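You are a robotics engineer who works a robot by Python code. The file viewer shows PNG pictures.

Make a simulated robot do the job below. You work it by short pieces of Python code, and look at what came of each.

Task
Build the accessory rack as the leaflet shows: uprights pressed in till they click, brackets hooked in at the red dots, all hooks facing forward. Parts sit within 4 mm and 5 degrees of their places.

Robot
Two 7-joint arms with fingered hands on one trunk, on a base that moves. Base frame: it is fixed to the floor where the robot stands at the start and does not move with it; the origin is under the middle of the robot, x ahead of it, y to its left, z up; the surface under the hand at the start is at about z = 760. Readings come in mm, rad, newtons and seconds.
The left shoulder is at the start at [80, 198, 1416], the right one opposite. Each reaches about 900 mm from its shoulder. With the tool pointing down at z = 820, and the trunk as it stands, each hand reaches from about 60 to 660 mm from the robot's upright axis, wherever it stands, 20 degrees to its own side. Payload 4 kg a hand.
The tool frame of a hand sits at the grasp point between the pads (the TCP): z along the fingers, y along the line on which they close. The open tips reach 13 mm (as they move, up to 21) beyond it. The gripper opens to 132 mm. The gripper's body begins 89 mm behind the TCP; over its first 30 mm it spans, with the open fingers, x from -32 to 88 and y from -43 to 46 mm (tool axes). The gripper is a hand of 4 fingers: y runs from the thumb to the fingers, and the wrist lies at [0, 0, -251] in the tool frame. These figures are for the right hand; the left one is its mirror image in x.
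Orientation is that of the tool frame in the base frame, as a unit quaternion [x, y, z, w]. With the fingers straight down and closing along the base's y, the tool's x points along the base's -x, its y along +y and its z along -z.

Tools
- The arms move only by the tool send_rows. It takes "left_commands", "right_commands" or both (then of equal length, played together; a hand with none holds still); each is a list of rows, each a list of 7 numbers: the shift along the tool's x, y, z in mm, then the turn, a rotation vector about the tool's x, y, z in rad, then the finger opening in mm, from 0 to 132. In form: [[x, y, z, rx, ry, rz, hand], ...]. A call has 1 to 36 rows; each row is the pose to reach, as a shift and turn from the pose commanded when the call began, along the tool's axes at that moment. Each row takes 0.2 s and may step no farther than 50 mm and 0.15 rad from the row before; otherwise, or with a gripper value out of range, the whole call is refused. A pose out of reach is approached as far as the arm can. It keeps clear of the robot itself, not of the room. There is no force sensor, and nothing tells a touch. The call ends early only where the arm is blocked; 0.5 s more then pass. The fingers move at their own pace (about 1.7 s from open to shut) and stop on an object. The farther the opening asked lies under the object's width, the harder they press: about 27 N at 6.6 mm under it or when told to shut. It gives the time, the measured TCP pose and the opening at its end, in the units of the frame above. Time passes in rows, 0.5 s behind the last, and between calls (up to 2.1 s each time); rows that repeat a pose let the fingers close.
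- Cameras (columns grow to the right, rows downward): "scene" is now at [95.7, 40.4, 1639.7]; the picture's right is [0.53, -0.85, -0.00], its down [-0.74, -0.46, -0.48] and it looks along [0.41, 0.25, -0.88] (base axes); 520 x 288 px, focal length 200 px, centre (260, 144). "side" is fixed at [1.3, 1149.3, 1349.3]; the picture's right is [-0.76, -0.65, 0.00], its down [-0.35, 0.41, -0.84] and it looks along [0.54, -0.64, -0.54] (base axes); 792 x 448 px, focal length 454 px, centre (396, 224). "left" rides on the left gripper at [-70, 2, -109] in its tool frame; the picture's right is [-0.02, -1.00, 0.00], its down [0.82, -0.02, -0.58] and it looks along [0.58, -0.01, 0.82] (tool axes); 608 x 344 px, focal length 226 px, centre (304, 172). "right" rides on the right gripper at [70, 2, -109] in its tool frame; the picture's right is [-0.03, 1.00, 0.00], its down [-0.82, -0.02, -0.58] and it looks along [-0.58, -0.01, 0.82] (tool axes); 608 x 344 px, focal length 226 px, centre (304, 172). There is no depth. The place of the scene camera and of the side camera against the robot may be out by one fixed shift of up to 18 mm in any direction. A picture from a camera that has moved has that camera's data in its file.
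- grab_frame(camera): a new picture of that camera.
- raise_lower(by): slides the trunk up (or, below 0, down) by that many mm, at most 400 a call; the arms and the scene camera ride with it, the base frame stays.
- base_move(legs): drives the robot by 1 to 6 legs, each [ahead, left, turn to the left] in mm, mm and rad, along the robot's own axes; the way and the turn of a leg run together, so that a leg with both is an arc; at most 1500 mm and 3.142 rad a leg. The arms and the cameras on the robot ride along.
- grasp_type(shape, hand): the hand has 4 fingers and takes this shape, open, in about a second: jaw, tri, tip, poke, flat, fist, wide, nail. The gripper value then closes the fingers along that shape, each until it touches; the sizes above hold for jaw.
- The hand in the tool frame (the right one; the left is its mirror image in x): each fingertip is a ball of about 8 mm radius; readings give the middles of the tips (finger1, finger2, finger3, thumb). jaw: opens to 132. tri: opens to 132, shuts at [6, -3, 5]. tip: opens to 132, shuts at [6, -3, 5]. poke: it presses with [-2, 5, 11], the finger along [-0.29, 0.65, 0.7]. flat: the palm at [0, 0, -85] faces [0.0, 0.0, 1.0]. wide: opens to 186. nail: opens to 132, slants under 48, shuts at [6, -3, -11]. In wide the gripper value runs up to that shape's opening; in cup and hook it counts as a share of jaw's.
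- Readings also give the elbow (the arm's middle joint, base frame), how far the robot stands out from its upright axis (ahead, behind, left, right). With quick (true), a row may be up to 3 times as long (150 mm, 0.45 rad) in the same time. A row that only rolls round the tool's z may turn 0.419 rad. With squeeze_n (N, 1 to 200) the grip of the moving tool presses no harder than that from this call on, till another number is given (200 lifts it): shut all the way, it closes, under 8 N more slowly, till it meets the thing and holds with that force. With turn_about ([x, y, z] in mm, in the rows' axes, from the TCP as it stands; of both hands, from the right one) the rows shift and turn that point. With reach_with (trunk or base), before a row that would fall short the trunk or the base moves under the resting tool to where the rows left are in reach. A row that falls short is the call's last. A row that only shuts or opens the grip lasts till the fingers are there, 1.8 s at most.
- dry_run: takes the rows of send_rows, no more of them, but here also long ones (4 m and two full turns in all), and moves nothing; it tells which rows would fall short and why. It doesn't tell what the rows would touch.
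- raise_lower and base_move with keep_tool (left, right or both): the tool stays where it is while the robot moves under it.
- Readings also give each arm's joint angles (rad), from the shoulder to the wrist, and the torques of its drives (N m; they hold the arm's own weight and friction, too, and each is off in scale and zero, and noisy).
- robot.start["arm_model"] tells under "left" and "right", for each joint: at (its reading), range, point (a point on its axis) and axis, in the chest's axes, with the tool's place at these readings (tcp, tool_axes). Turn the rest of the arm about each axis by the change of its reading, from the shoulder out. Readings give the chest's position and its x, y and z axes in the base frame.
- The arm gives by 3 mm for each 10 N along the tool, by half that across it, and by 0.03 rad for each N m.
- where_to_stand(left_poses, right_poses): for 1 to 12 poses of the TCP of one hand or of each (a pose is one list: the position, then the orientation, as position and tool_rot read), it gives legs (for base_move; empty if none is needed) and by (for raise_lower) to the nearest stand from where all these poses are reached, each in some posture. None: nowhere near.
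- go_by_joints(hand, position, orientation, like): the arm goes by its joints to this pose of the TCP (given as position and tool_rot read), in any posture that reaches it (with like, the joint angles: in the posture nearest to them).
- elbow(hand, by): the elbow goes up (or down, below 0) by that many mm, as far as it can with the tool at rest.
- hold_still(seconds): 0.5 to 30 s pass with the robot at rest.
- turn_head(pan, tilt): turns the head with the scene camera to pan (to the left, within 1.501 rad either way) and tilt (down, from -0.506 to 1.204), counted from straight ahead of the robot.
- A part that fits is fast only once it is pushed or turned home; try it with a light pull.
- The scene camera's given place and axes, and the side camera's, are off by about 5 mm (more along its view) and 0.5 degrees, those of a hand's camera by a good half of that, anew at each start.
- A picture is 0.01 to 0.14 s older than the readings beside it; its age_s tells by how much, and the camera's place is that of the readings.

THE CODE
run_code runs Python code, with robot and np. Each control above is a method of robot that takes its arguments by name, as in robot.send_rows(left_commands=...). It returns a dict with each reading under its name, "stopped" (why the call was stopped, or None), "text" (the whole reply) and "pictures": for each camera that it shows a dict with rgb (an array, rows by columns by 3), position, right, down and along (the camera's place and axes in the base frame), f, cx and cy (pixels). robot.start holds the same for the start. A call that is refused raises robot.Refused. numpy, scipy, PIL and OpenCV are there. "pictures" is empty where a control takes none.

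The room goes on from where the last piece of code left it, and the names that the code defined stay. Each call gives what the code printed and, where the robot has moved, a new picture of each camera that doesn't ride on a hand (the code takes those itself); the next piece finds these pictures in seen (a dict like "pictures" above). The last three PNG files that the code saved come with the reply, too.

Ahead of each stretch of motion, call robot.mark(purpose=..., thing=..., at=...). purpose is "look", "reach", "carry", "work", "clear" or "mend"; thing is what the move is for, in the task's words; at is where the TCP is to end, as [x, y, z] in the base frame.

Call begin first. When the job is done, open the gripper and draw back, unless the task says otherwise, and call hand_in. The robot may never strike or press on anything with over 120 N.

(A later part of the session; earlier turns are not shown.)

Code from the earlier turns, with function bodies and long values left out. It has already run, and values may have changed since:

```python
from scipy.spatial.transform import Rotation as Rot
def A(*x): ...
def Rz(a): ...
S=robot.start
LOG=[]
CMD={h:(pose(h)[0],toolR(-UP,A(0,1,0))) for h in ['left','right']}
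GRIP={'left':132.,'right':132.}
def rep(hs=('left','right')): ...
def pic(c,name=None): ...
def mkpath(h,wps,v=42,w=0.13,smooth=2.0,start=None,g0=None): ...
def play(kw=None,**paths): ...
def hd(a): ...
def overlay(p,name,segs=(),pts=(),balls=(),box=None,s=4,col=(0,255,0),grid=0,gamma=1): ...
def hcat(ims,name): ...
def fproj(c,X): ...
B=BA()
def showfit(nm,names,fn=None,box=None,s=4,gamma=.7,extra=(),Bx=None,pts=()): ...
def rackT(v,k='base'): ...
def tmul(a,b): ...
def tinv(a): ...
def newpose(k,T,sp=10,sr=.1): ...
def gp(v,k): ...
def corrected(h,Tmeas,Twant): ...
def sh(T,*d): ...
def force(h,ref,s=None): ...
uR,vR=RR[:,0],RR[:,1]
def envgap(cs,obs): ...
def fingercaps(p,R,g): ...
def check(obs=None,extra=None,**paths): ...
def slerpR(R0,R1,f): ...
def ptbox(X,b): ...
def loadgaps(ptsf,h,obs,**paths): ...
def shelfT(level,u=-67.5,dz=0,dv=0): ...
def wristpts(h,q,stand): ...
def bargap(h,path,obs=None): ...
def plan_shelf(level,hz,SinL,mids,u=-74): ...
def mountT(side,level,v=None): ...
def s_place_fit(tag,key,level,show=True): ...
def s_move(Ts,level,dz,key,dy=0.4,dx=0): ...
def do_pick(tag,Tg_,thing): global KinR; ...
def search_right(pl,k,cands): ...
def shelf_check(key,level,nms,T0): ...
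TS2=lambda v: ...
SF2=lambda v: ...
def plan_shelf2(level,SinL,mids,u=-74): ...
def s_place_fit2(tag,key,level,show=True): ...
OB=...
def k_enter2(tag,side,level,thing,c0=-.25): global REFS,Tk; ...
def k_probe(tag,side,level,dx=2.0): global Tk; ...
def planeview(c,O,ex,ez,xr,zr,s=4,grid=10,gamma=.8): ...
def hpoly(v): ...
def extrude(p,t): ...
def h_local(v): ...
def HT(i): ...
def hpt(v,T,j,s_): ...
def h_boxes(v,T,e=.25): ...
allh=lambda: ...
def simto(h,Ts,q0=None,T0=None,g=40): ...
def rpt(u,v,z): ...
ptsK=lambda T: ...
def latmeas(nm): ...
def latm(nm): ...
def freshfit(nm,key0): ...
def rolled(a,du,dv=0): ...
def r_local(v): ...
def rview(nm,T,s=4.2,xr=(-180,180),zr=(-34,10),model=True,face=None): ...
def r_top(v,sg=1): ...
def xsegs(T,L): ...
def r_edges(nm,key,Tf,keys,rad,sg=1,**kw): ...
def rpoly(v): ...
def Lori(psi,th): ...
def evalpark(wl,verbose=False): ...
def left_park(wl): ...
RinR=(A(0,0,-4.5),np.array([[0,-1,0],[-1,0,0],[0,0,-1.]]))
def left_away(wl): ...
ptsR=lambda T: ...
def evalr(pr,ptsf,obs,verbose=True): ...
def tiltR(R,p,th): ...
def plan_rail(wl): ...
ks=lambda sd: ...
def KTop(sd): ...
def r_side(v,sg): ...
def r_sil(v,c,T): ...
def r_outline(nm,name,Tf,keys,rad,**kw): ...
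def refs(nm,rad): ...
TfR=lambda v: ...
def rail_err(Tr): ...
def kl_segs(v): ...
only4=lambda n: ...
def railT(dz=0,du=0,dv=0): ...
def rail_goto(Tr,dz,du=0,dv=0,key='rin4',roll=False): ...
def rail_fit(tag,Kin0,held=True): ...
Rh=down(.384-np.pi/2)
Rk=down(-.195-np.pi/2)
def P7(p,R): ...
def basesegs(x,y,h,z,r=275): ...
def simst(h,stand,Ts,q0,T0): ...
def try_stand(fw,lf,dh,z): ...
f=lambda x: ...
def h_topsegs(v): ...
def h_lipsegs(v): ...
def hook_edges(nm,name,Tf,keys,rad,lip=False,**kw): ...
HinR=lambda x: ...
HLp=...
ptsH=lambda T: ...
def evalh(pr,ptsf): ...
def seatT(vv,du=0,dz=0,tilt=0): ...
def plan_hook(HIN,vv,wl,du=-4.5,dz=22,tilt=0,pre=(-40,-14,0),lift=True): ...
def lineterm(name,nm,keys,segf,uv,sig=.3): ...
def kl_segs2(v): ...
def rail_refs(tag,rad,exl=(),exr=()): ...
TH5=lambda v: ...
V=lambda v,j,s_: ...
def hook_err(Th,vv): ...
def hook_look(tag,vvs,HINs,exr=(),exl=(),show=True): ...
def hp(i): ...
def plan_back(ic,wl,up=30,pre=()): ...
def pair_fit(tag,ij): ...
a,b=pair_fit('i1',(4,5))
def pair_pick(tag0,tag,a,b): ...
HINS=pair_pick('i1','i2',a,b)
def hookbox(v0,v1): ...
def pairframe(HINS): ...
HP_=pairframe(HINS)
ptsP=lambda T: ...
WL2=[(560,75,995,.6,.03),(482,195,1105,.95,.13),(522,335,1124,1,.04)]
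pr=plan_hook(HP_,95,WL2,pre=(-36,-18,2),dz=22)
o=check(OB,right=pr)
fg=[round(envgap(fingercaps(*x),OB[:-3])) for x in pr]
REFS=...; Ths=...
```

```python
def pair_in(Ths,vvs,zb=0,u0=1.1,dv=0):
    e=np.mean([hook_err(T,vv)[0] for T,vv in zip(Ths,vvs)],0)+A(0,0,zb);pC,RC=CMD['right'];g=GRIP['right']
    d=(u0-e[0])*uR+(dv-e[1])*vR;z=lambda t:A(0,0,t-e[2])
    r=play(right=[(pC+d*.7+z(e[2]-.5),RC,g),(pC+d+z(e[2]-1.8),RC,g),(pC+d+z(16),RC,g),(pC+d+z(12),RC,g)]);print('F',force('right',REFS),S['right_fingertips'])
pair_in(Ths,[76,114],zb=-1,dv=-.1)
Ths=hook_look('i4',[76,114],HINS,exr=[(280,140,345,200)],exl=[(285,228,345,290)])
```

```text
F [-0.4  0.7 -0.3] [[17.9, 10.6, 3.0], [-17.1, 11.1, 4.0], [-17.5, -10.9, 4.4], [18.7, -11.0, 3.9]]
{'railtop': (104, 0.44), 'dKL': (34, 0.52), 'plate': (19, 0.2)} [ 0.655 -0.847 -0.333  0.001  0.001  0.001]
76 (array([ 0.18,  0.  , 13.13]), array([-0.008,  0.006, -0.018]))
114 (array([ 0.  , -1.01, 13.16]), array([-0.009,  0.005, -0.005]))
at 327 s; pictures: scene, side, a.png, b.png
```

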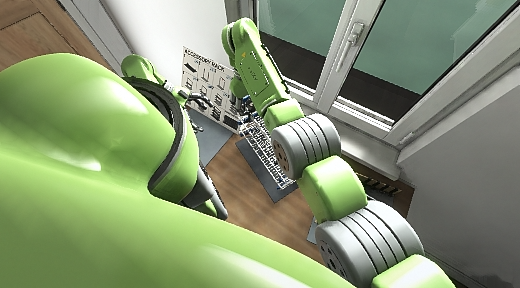

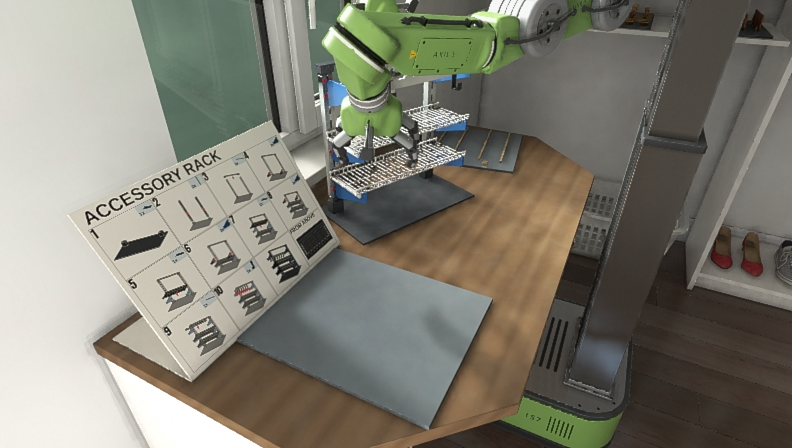

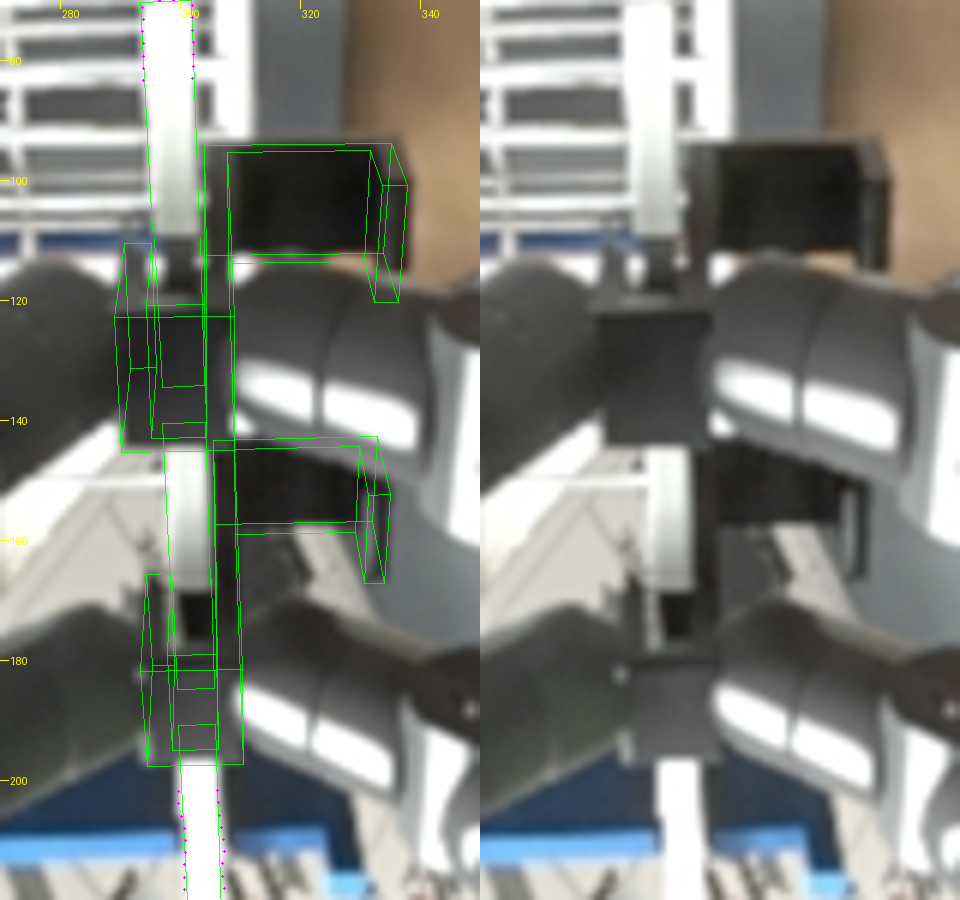

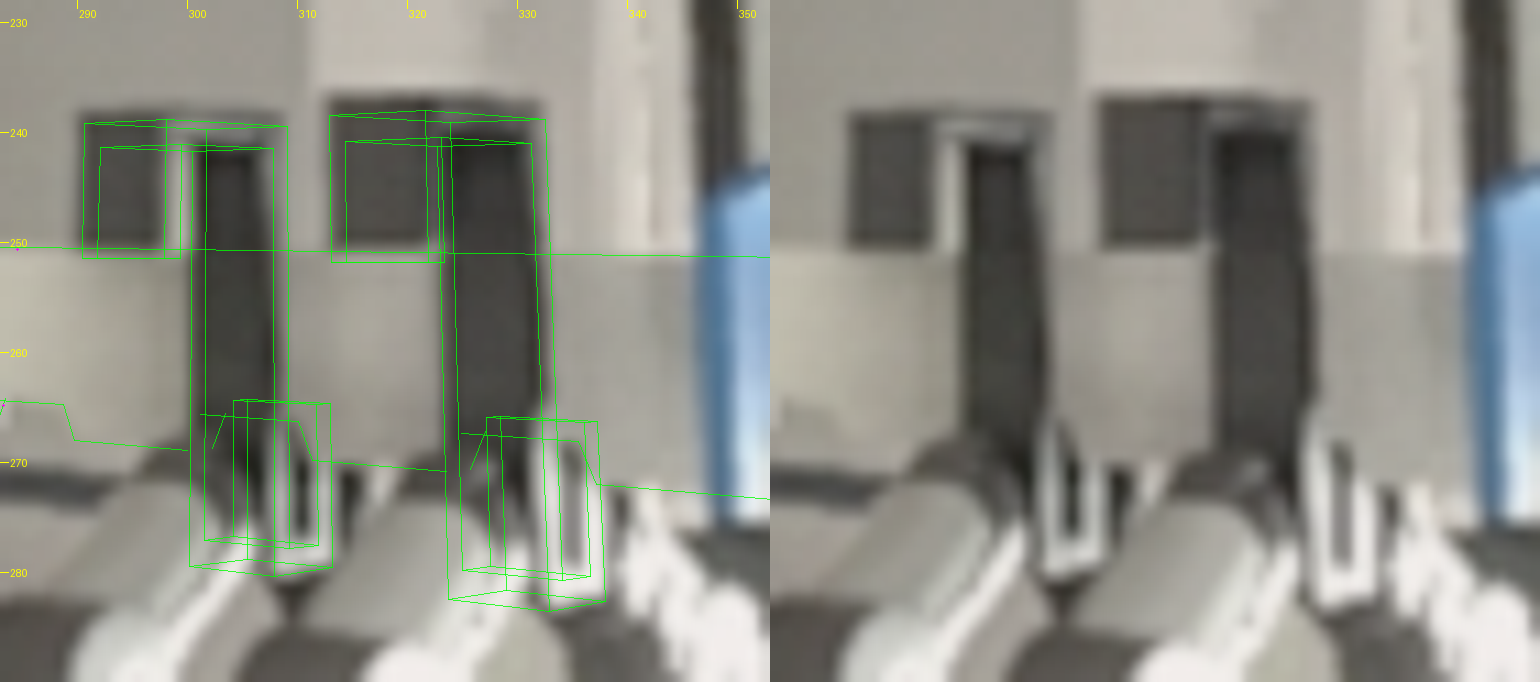

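```python
def pair_down(dz,dv=0,du=0):
    pC,RC=CMD['right'];g=GRIP['right'];d=A(0,0,-dz);s_=dv*vR+du*uR
    r=play(right=[(pC+d*.35+s_,RC,g),(pC+d*.72+s_,RC,g),(pC+d+s_,RC,g),(pC+d+s_,RC,g),(pC+d+s_,RC,14),(pC+d+s_,RC,24)]);print(S['right_fingertips'])
def seat_look(tag,vvs,exl):
    hook_look(tag,[],[],exr=[(280,140,345,200)],exl=exl,show=False)
    Ts=[sh(gp(B.v,'RAILM'),0,vv,-1.4) for vv in vvs];sg=[tuple(x) for T in Ts for x in xsegs(T,h_local(B.v))]
    x0=int(fproj(B.cam(tag+'_left'),np.mean([T[0] for T in Ts],0)[None])[0,0]);bx=(x0-35,220,x0+35,282)
    hcat([showfit(tag+'_right',['railtop'],None,s=6,gamma=.9,box=(270,70,350,220),extra=sg),overlay(B.cam(tag+'_right'),None,s=6,gamma=.8,box=(270,70,350,220))],'a.png')
    hcat([showfit(tag+'_left',['rail'],None,s=11,gamma=.7,box=bx,extra=sg),overlay(B.cam(tag+'_left'),None,s=11,gamma=.7,box=bx)],'b.png')
pair_down(12.4,dv=.4)
seat_look('i5',[76,114],[(285,218,345,290)])
```

```text
[[18.3, 19.2, 5.5], [-17.8, 19.1, 4.6], [-18.1, -18.9, 4.5], [19.1, -19.3, 5.5]]
{'railtop': (122, 0.56), 'dKL': (61, 0.64), 'plate': (18, 0.17)} [ 0.61  -0.585  1.196  0.001  0.002  0.   ]
at 329 s; pictures: scene, side, a.png, b.png
```

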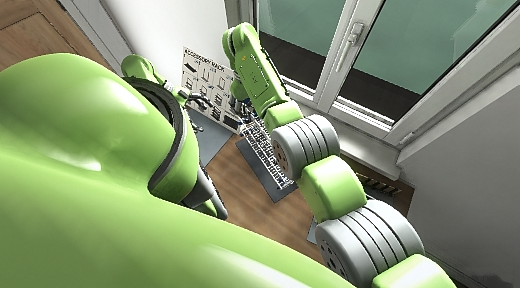

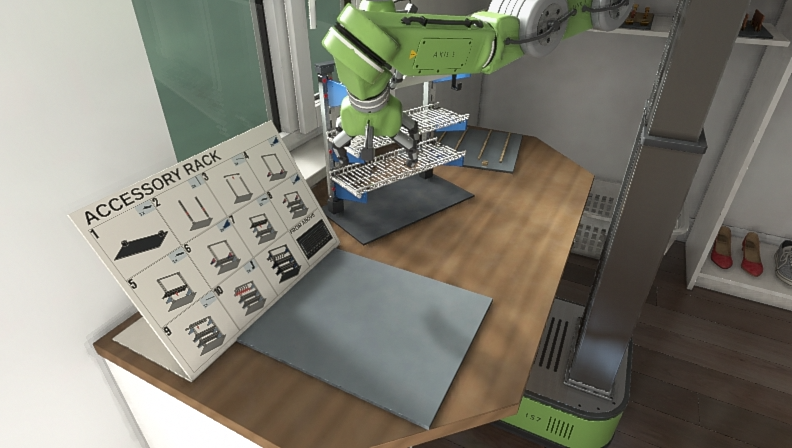

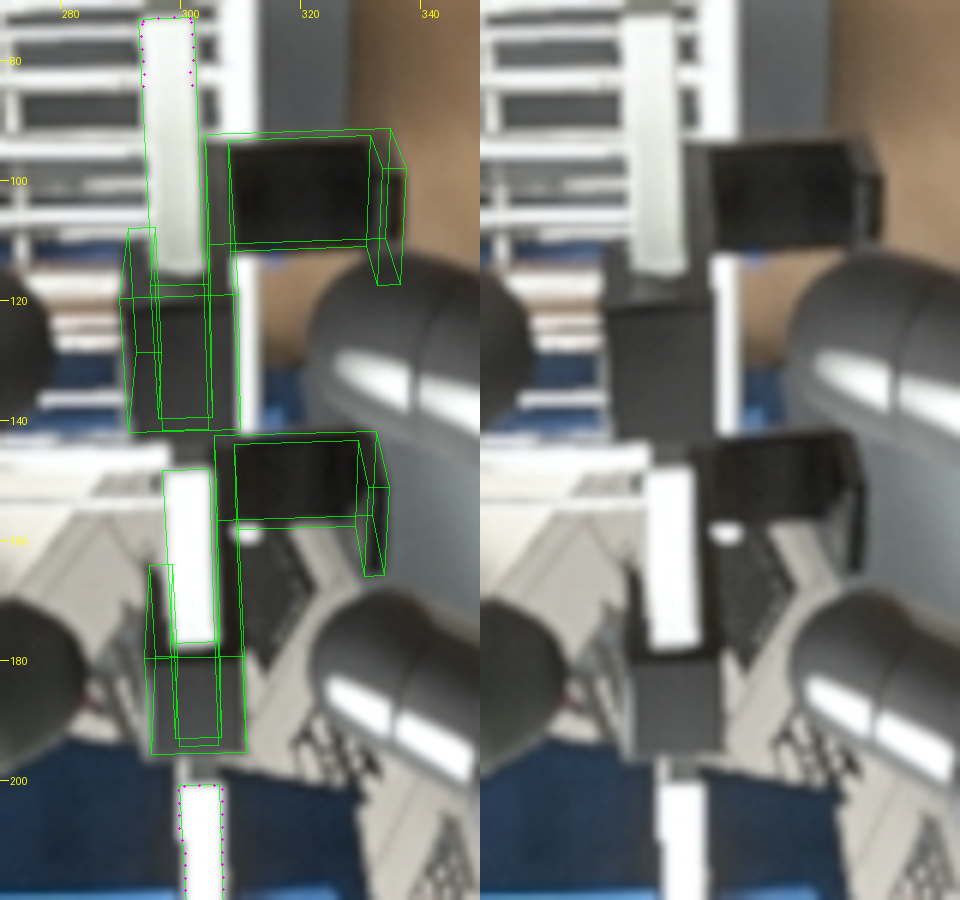

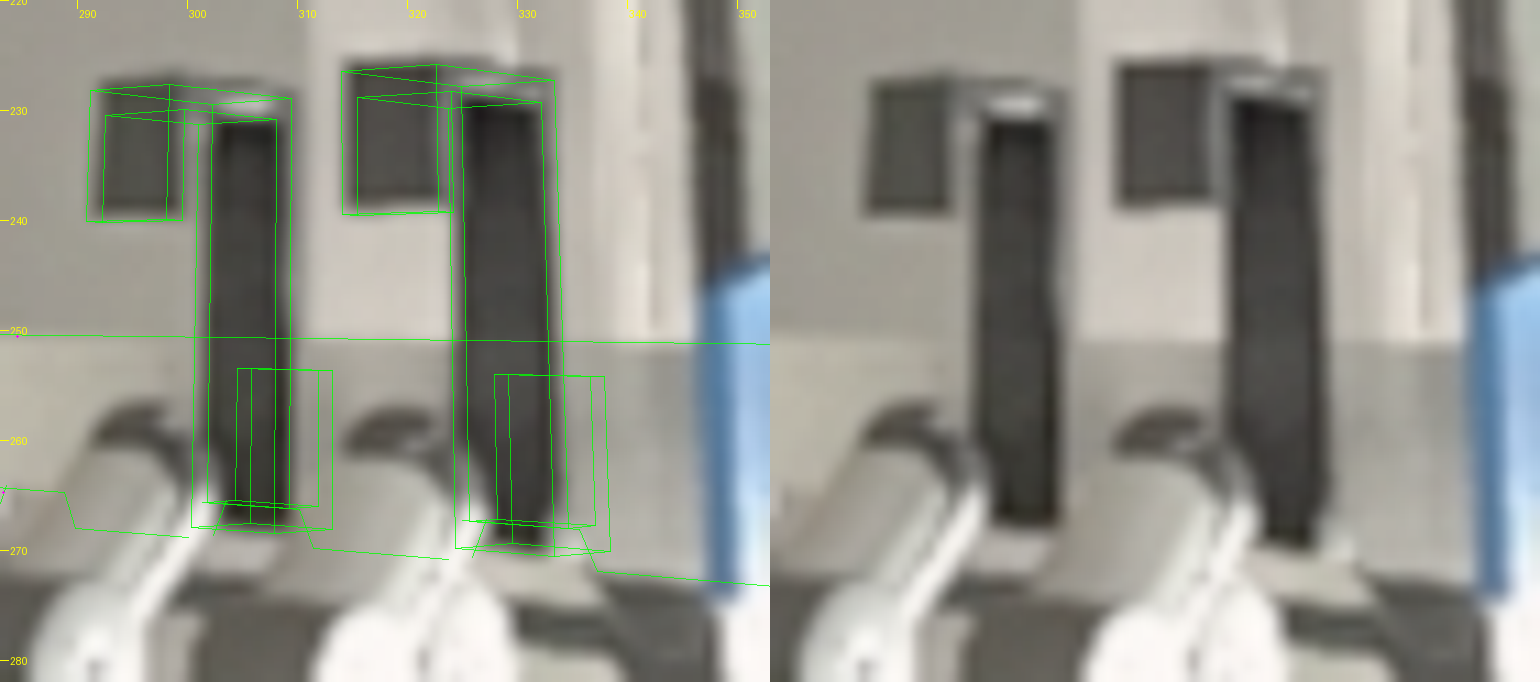

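```python
OB.insert(6,hookbox(76,114));B.v['hdim'][3]=B.mu['hdim'][3]=48
def plan_back(ic,wl,up=32):
    p0,R0=CMD['right'];Tv=(hp(ic)+A(0,0,40),Rh)
    w=[dict(p=p0+A(0,0,up),v=20)]+[dict(p=A(*x[:3]),R=tiltR(slerpR(Rk,Rh,x[3]),A(*x[:3]),x[4])) for x in wl]+[dict(p=Tv[0]+A(0,0,14)-hd(.384)*12,R=Rh),dict(p=Tv[0],R=Rh,g=26,v=20)]
    return mkpath('right',w,v=45,smooth=1.6)
def go_back(tag,ij,wl,thing):
    pr=plan_back(np.mean(ij),wl);fg=[round(envgap(fingercaps(*x),OB[:-3])) for x in pr];print(fg);o=check(OB,right=pr)
    if not(o['ok'] and min(fg[2:-1])>=12 and o['right']['col']>10): print('guard');return None,None
    robot.mark(purpose='reach',thing=thing,at=(hp(np.mean(ij))-A(0,0,1)).tolist())
    r=play(right=pr);rep();ab=pair_fit(tag,ij)
    pic('left',tag+'_left');overlay(B.cam(tag+'_left'),'b.png',s=7,gamma=.8,box=(190,215,400,295));return ab
a,b=go_back('j1',(2,3),[(585,380,1136,0,.03),(566,190,1138,.15,.2),(690,50,1030,.6,.08)],'fourth and fifth hooks')
```

```text
[-8, 9, 19, 21, 23, 24, 21, 19, 17, 29, 42, 64, 94, 121, 142, 123, 90, 62, 36, 18, 13]
{'arms': (115, 2), 'right': {'col': 34, 'env': 77, 'fing': (-8, 0), 'm': 0.1, 'q6': 1.72, 'q': [0.06, 0.32, 0.62, 0.5, 2.61, 1.72, -0.73]}}
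dry 21 rows: every row is in reach
left at [ 491.1  606.5 1030.5] off [0.4 1.4 0.2] rot off [-0.004  0.     0.   ] w 98.7 q [ 1.09 -0.01  1.26  0.44  1.84 -2.88 -2.38]
right at [886.3 -26.4 867.2] off [-0.4  0.9  0.4] rot off [-0.003 -0.001  0.003] w 26.2 q [ 0.06  0.29  0.65  0.51  2.6   1.75 -0.74]
t 334.7 stand [ 265.4     51.       0.245 1420.6  ]
{'HP2@j1_right': 0.41, 'HP3@j1_right': 0.52}
HP2 [-0.8578  1.7283  0.0116 -0.0034 -0.0018 -0.0005] +- [0.0873 0.136  0.2945 0.0116 0.0119 0.0101]
HP3 [-0.0471  0.84   -0.0575 -0.0041  0.0004 -0.0052] +- [0.1157 0.2035 0.2949 0.0114 0.0118 0.0108]
spacing 36.34 heading 0.372
at 335 s; pictures: scene, side, a.png, b.png
```

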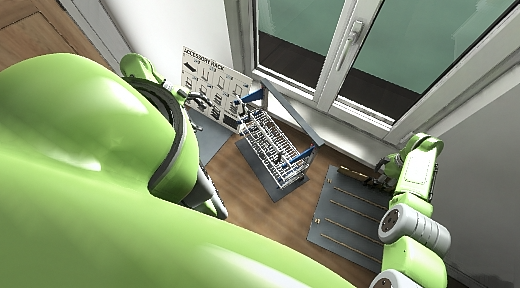

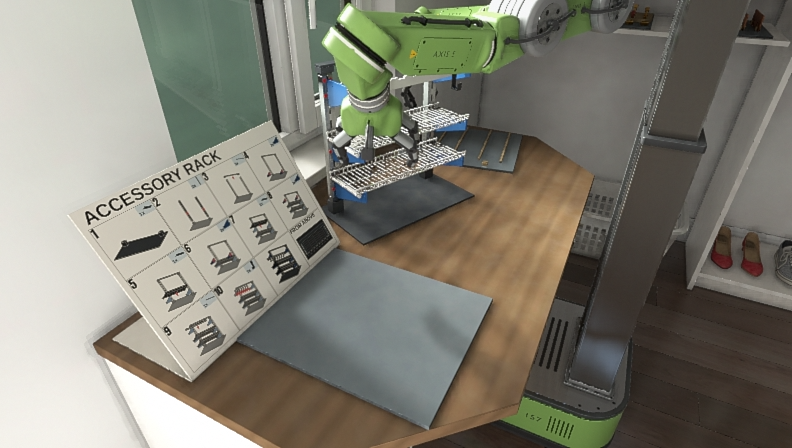

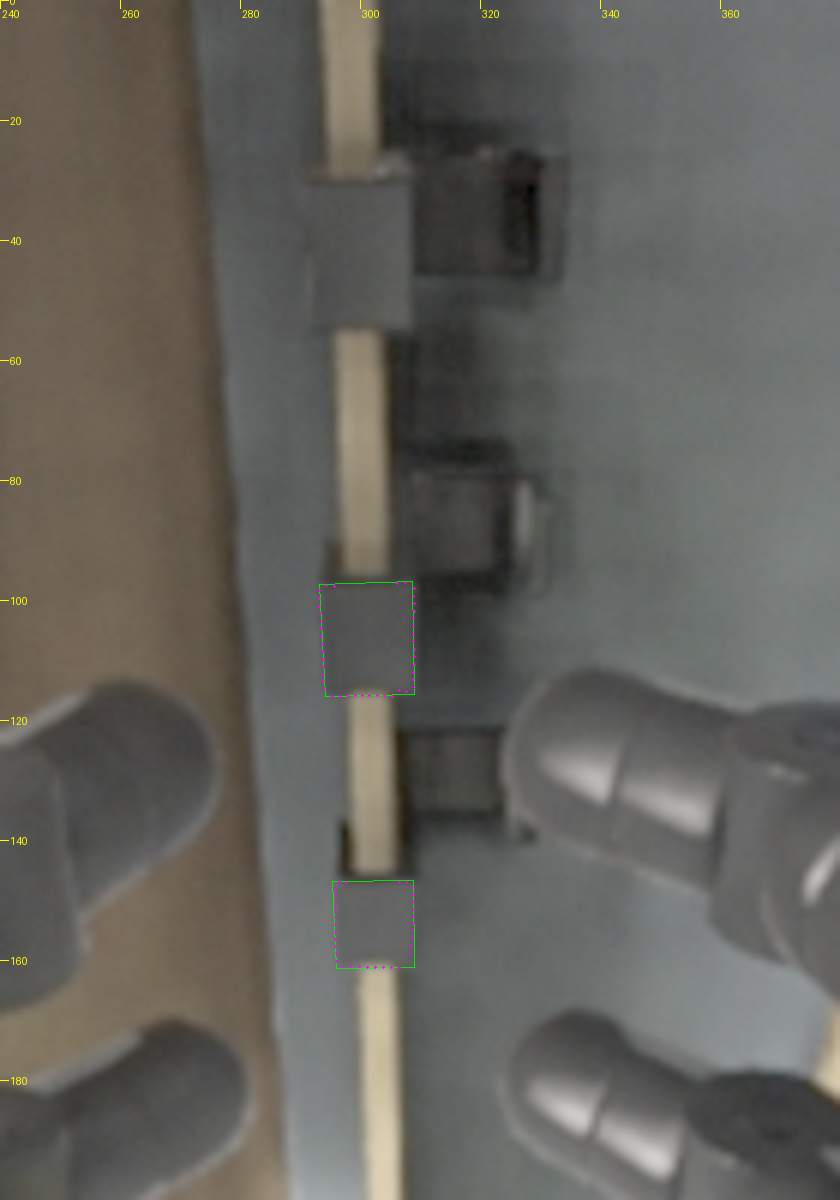

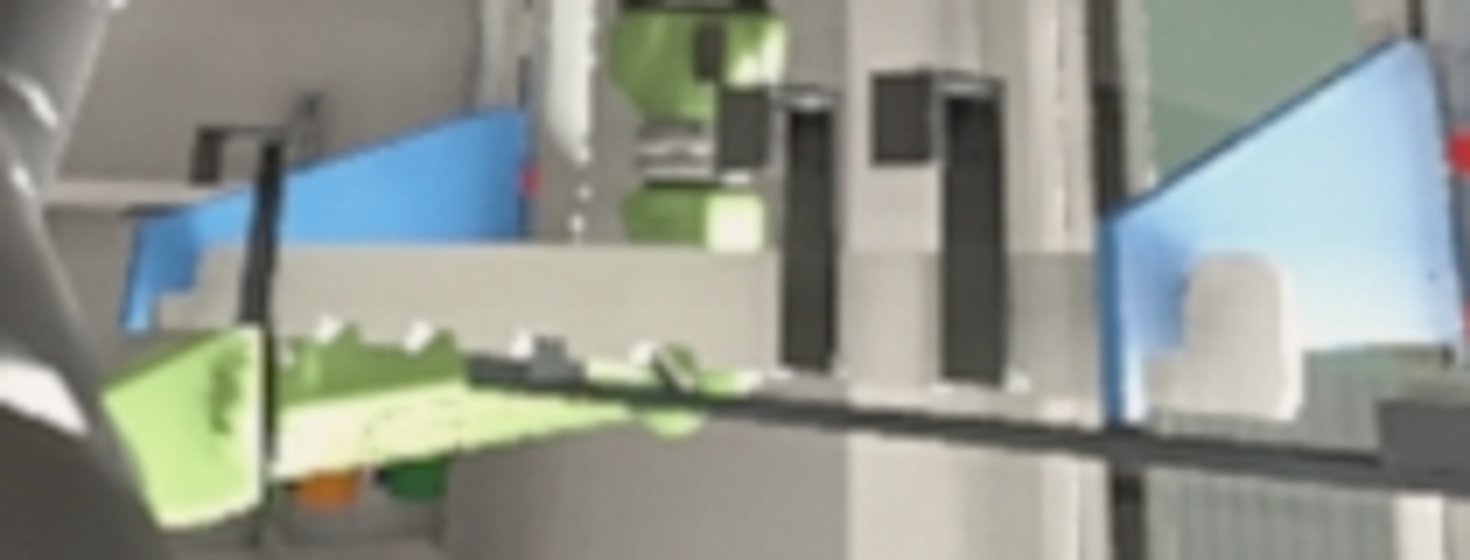

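```python
HZ=825.8
a,b=pair_fit('j1b',(2,3))
HINS=pair_pick('j1b','j2',a,b)
```

```text
{'HP2@j1b_right': 0.39, 'HP3@j1b_right': 0.51}
HP2 [-0.9622  2.0654  0.038  -0.0029 -0.0019 -0.0002] +- [0.0886 0.1352 0.2946 0.0116 0.0119 0.0101]
HP3 [-0.2716  1.3862 -0.0269 -0.0037  0.0007 -0.0065] +- [0.115  0.2026 0.2949 0.0114 0.0118 0.0108]
spacing 36.58 heading 0.373
{'arms': (276, 0), 'right': {'col': 129, 'env': 58, 'fing': (-10, 6), 'm': 0.19, 'q6': 1.58, 'q': [0.06, 0.41, 0.46, 0.45, 2.68, 1.58, -0.66]}}
dry 9 rows: every row is in reach
right at [885.9 -26.  824. ] off [-0.4  0.5 -0.9] rot off [-0.004 -0.     0.003] w 14.8 q [ 0.05  0.4   0.47  0.46  2.67  1.59 -0.66]
t 337.1 stand [ 265.6     51.       0.245 1420.6  ]
[[17.8, 9.9, 3.0], [-17.8, 10.9, 2.5], [-18.1, -11.0, 3.3], [19.2, -10.9, 3.4]]
[18.57  0.53 -1.03] [-0.011 -0.001 -0.003]
[-18.55   0.54  -1.43] [-0.004  0.    -0.004]
at 337 s; pictures: scene, side, a.png
```

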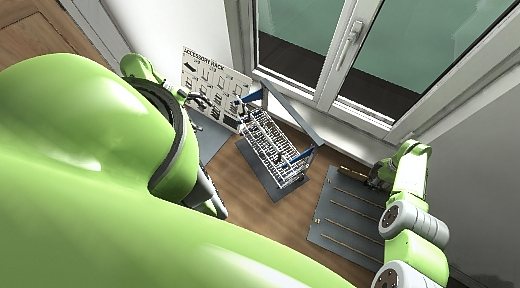

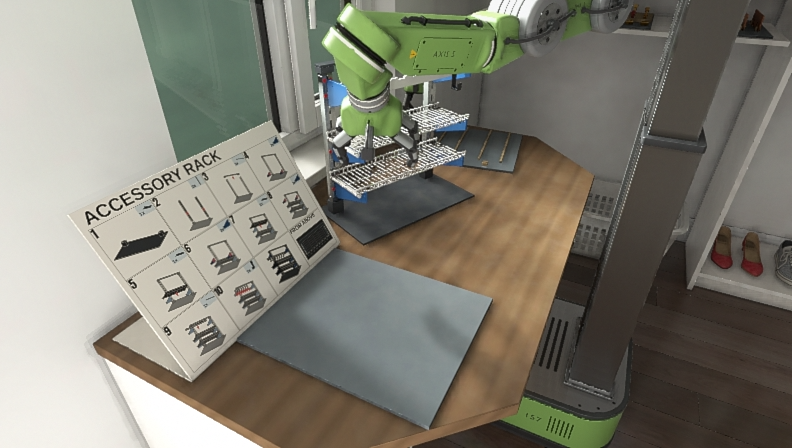

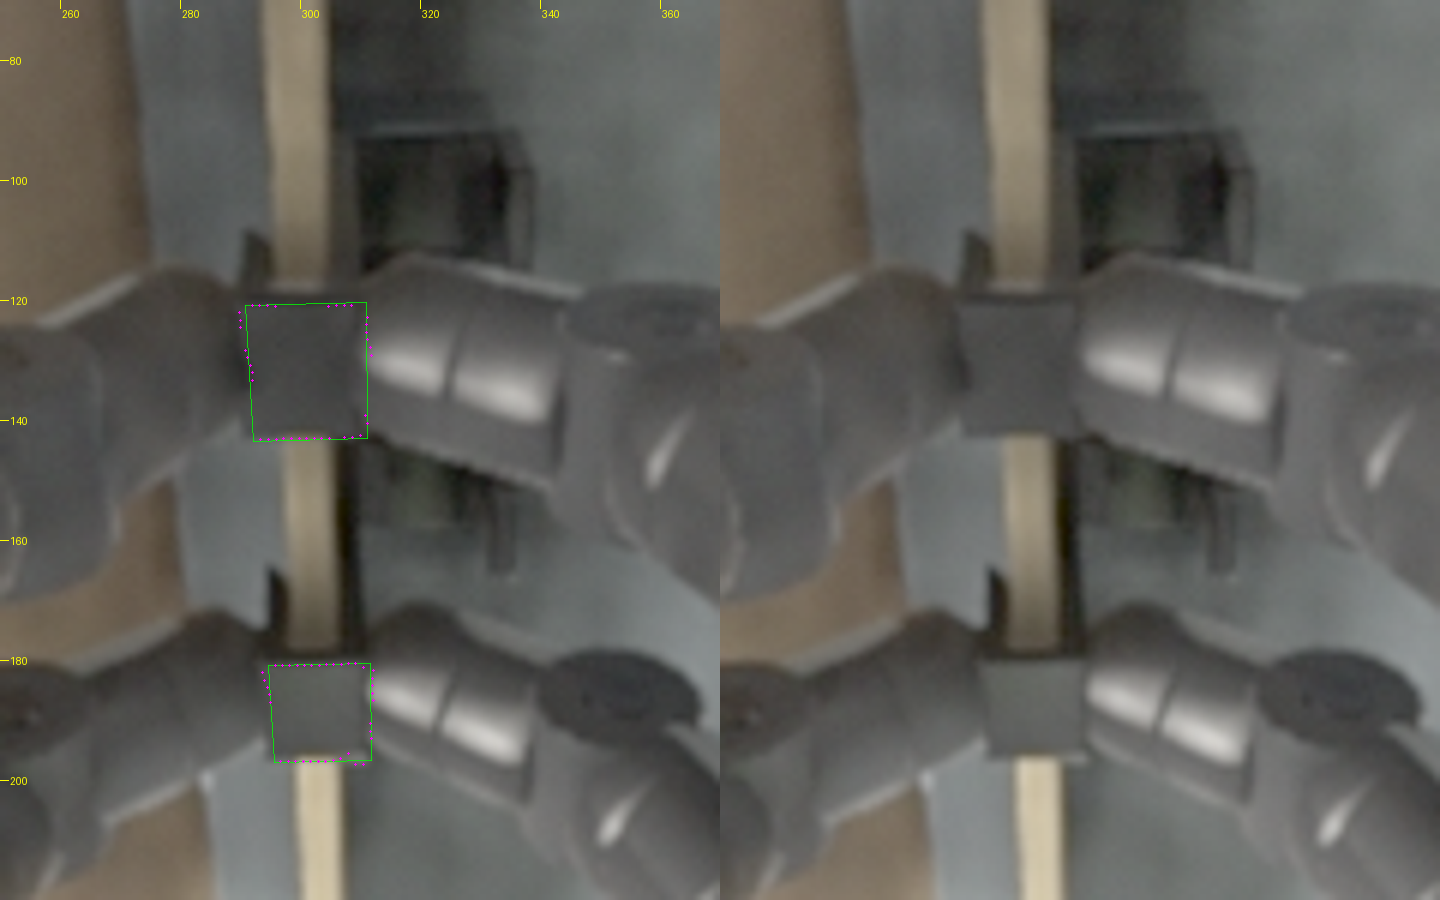

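```python
def go_pair(tag,HINS,vvs,wl,pre,thing,exl):
    global REFS
    HP_=pairframe(HINS);ptsP=lambda T:np.concatenate([xsegs(tmul(T,H),HLp) for H in HINS]);vc=np.mean(vvs)
    pr=plan_hook(HP_,vc,wl,pre=pre,dz=22);evalh(pr,ptsP);o=check(OB,right=pr)
    fg=[round(envgap(fingercaps(*x),OB[:-3])) for x in pr];e=[min(ptbox(ptsP(x[:2]),b).min() for b in OB[:-3]) for x in pr]
    if not(o['ok'] and min(fg[5:-3])>=14 and min(e[5:-3])>=14 and o['right']['col']>10): print('guard');return
    robot.mark(purpose='carry',thing=thing,at=tmul(seatT(vc),tinv(HP_))[0].tolist())
    r=play(right=pr);rep();REFS=LOG[-1];print(S['right_fingertips'])
    return hook_look(tag,vvs,HINS,exr=[(280,140,345,200)],exl=exl)
Ths=go_pair('j3',HINS,[0,38],[(560,60,995,.6,.03),(482,195,1105,.95,.13),(515,315,1124,1,.05)],(-36,-18,2),'fourth and fifth hooks',[(250,218,345,290)])
```

```text
26 load [0, 0, 0, 0, 0, 26, 60, 93, 127, 140, 131, 127, 119, 100, 72, 59, 48, 43, 39, 35, 35, 42, 29, 15, 2, 1] 
  fing [-8, -8, -5, 1, 18, 37, 65, 97, 129, 136, 123, 118, 114, 101, 72, 46, 33, 21, 22, 23, 30, 28, 18, 7, 5, 5] 
  m 0.09 18 err 0.0 col 32
{'arms': (95, 18), 'right': {'col': 32, 'env': 62, 'fing': (-8, 0), 'm': 0.09, 'q6': 1.6, 'q': [-0.96, 0.55, 0.88, 0.53, 2.11, 2.56, 0.36]}}
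dry 26 rows: every row is in reach
left at [ 491.4  606.8 1030.3] off [0.7 1.7 0. ] rot off [-0.004  0.     0.   ] w 98.7 q [ 1.09 -0.02  1.25  0.46  1.83 -2.88 -2.38]
right at [ 591.3  396.4 1120.3] off [0.4 0.1 0.1] rot off [-0.002 -0.001  0.001] w 14.8 q [-0.96  0.54  0.89  0.52  2.13  2.54  0.38]
t 343.4 stand [ 263.7     53.1      0.245 1425.3  ]
[[17.8, 9.9, 3.0], [-17.8, 10.9, 2.5], [-18.6, -9.2, 3.5], [19.2, -10.9, 3.4]]
{'railtop': (135, 0.54), 'dKL': (55, 0.48), 'plate': (20, 0.14)} [ 0.217 -0.593 -0.357  0.001  0.003  0.001]
0 (array([-4.26,  0.77, 21.38]), array([-0.013,  0.001, -0.003]))
38 (array([-4.27, -0.11, 21.71]), array([-0.006,  0.002, -0.005]))
at 343 s; pictures: scene, side, a.png, b.png
```

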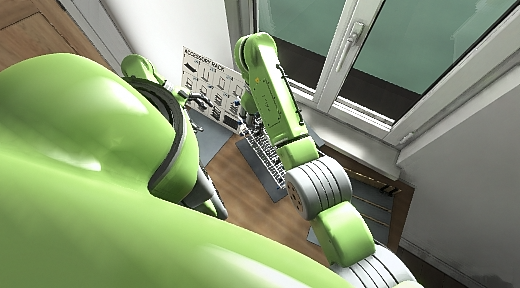

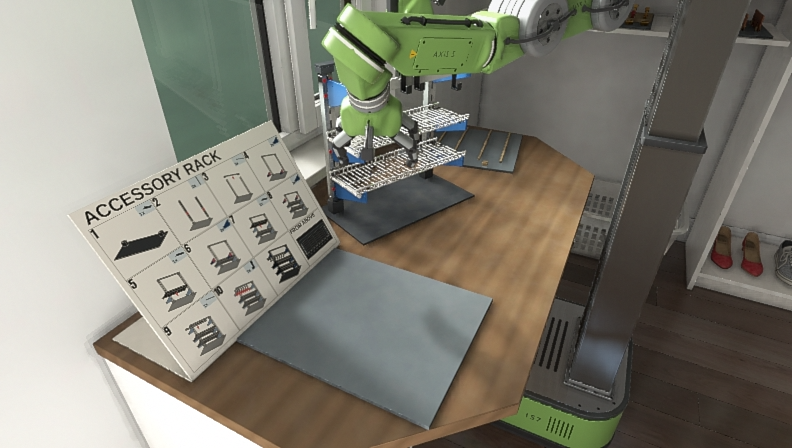

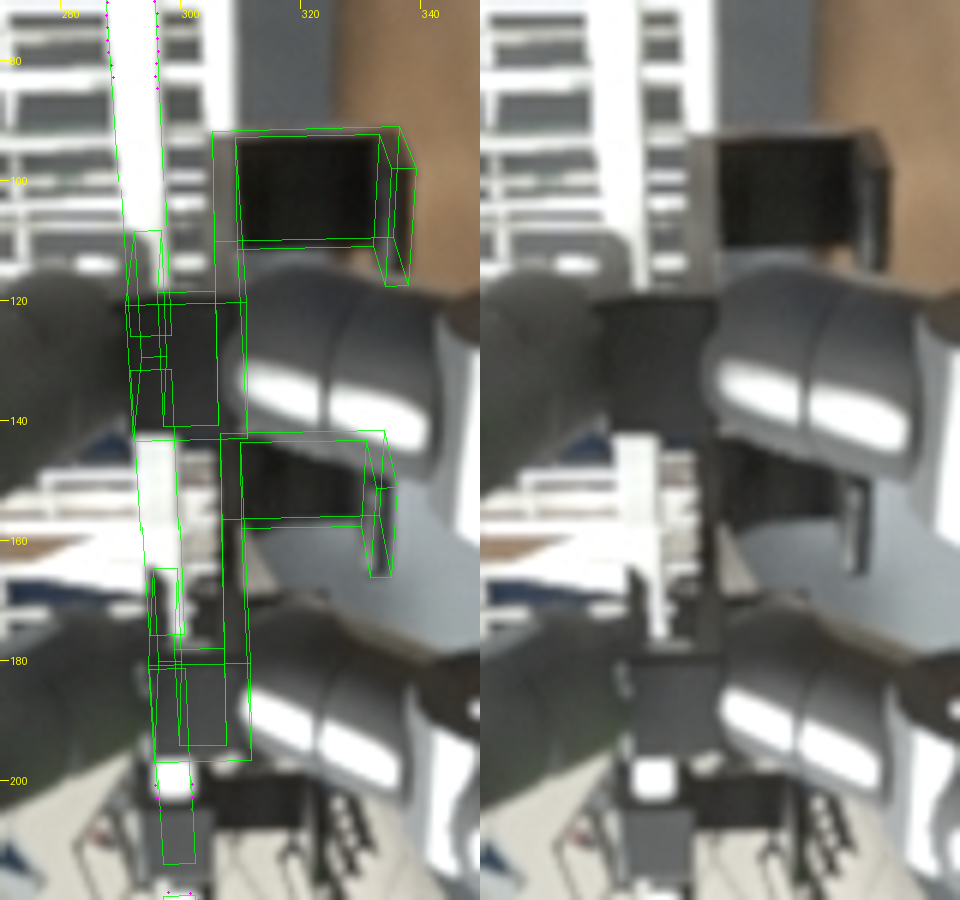

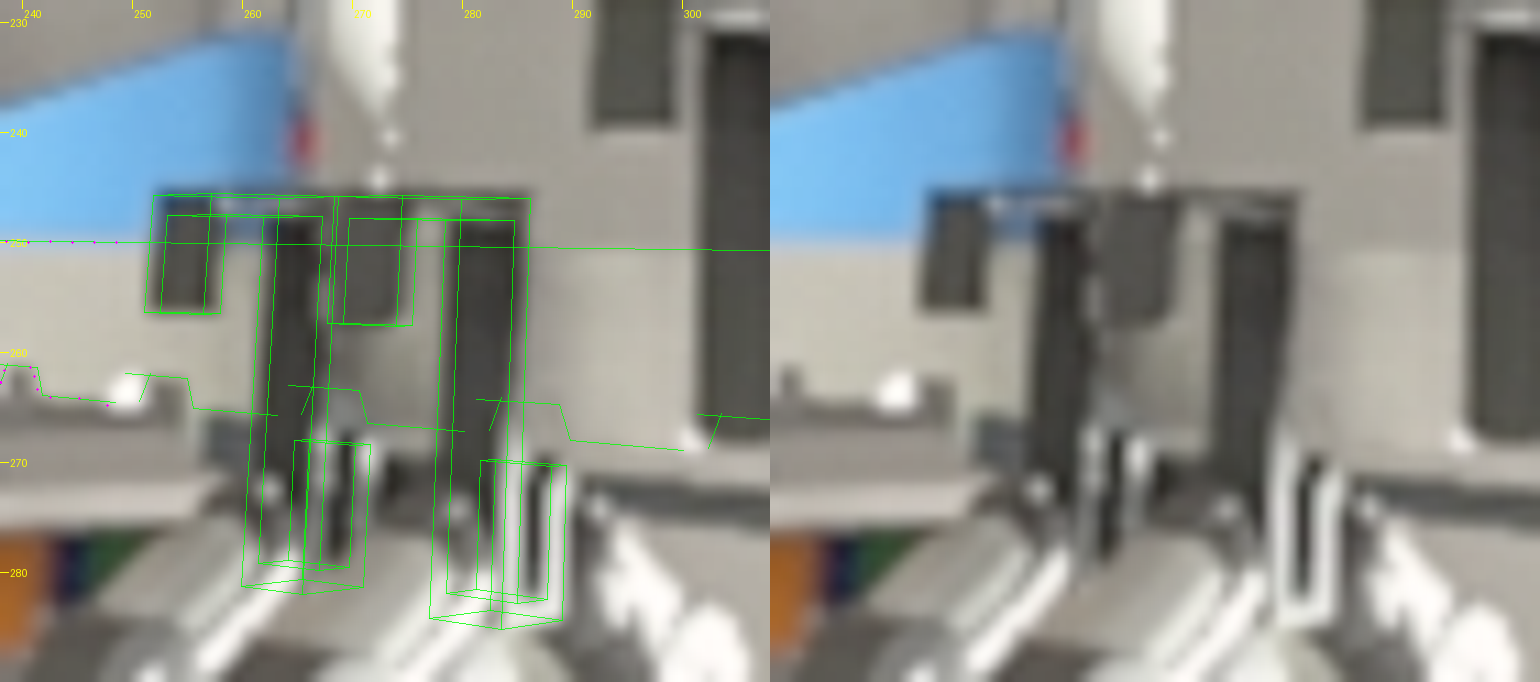

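```python
pair_in(Ths,[0,38],zb=-.6,u0=.8,dv=0)
Ths=hook_look('j4',[0,38],HINS,exr=[(280,140,345,220)],exl=[(250,218,345,290)])
```

```text
F [-2.6 -2.   1.1] [[17.8, 9.9, 3.0], [-17.8, 10.9, 2.5], [-18.6, -9.2, 3.5], [19.2, -10.9, 3.4]]
{'railtop': (126, 0.51), 'dKL': (64, 0.48), 'plate': (20, 0.16)} [-0.25  -1.362  0.673  0.002  0.001  0.   ]
0 (array([-0.3 , -0.59, 13.55]), array([-0.012,  0.002, -0.003]))
38 (array([-0.3 , -1.47, 13.92]), array([-0.005,  0.003, -0.005]))
at 345 s; pictures: scene, side, a.png, b.png
```

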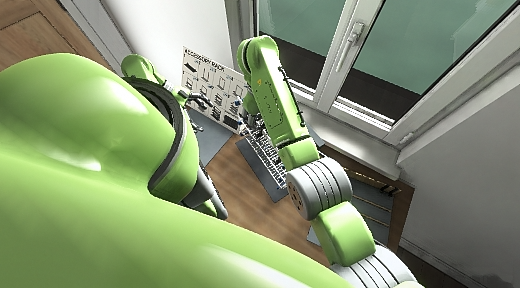

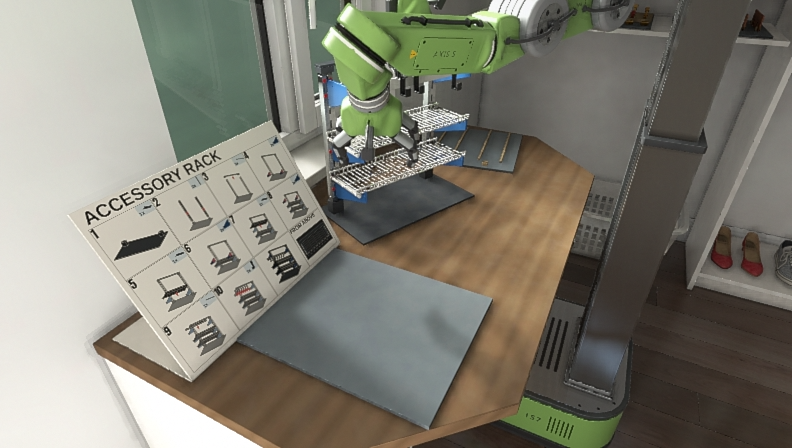

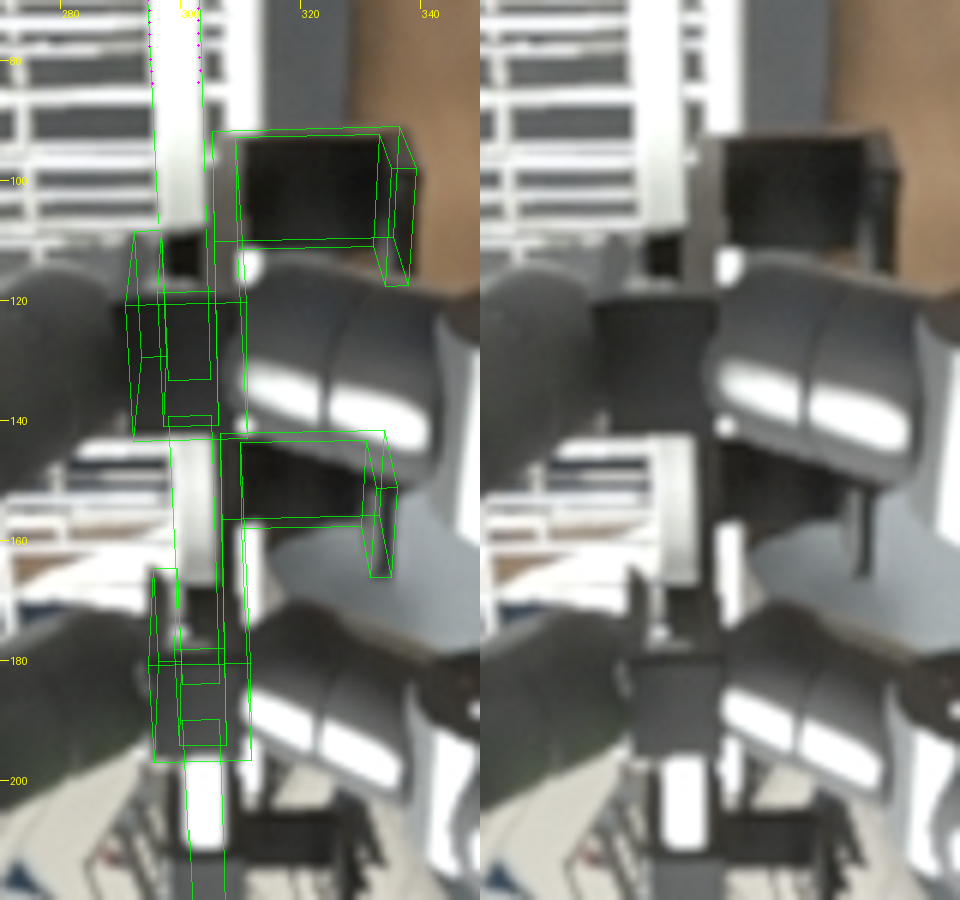

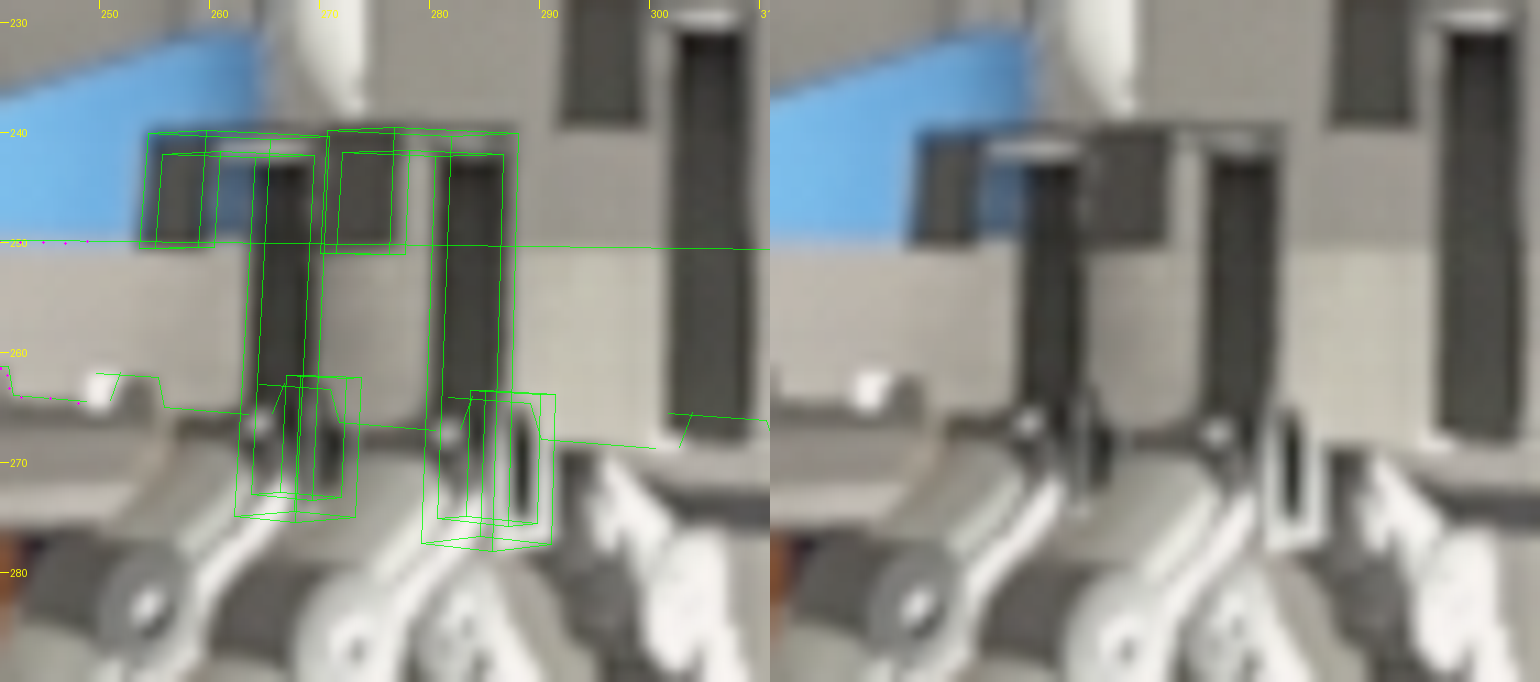

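```python
pair_down(13.0,dv=.8)
seat_look('j5',[0,38],[(250,218,345,290)])
```

```text
[[18.1, 17.8, 5.5], [-18.3, 19.1, 4.4], [-18.4, -18.3, 4.0], [17.3, -17.1, 3.7]]
{'railtop': (138, 0.79), 'dKL': (71, 0.85), 'plate': (19, 0.84)} [ 0.999 -0.518 -0.634  0.005  0.002 -0.002]
at 347 s; pictures: scene, side, a.png, b.png
```

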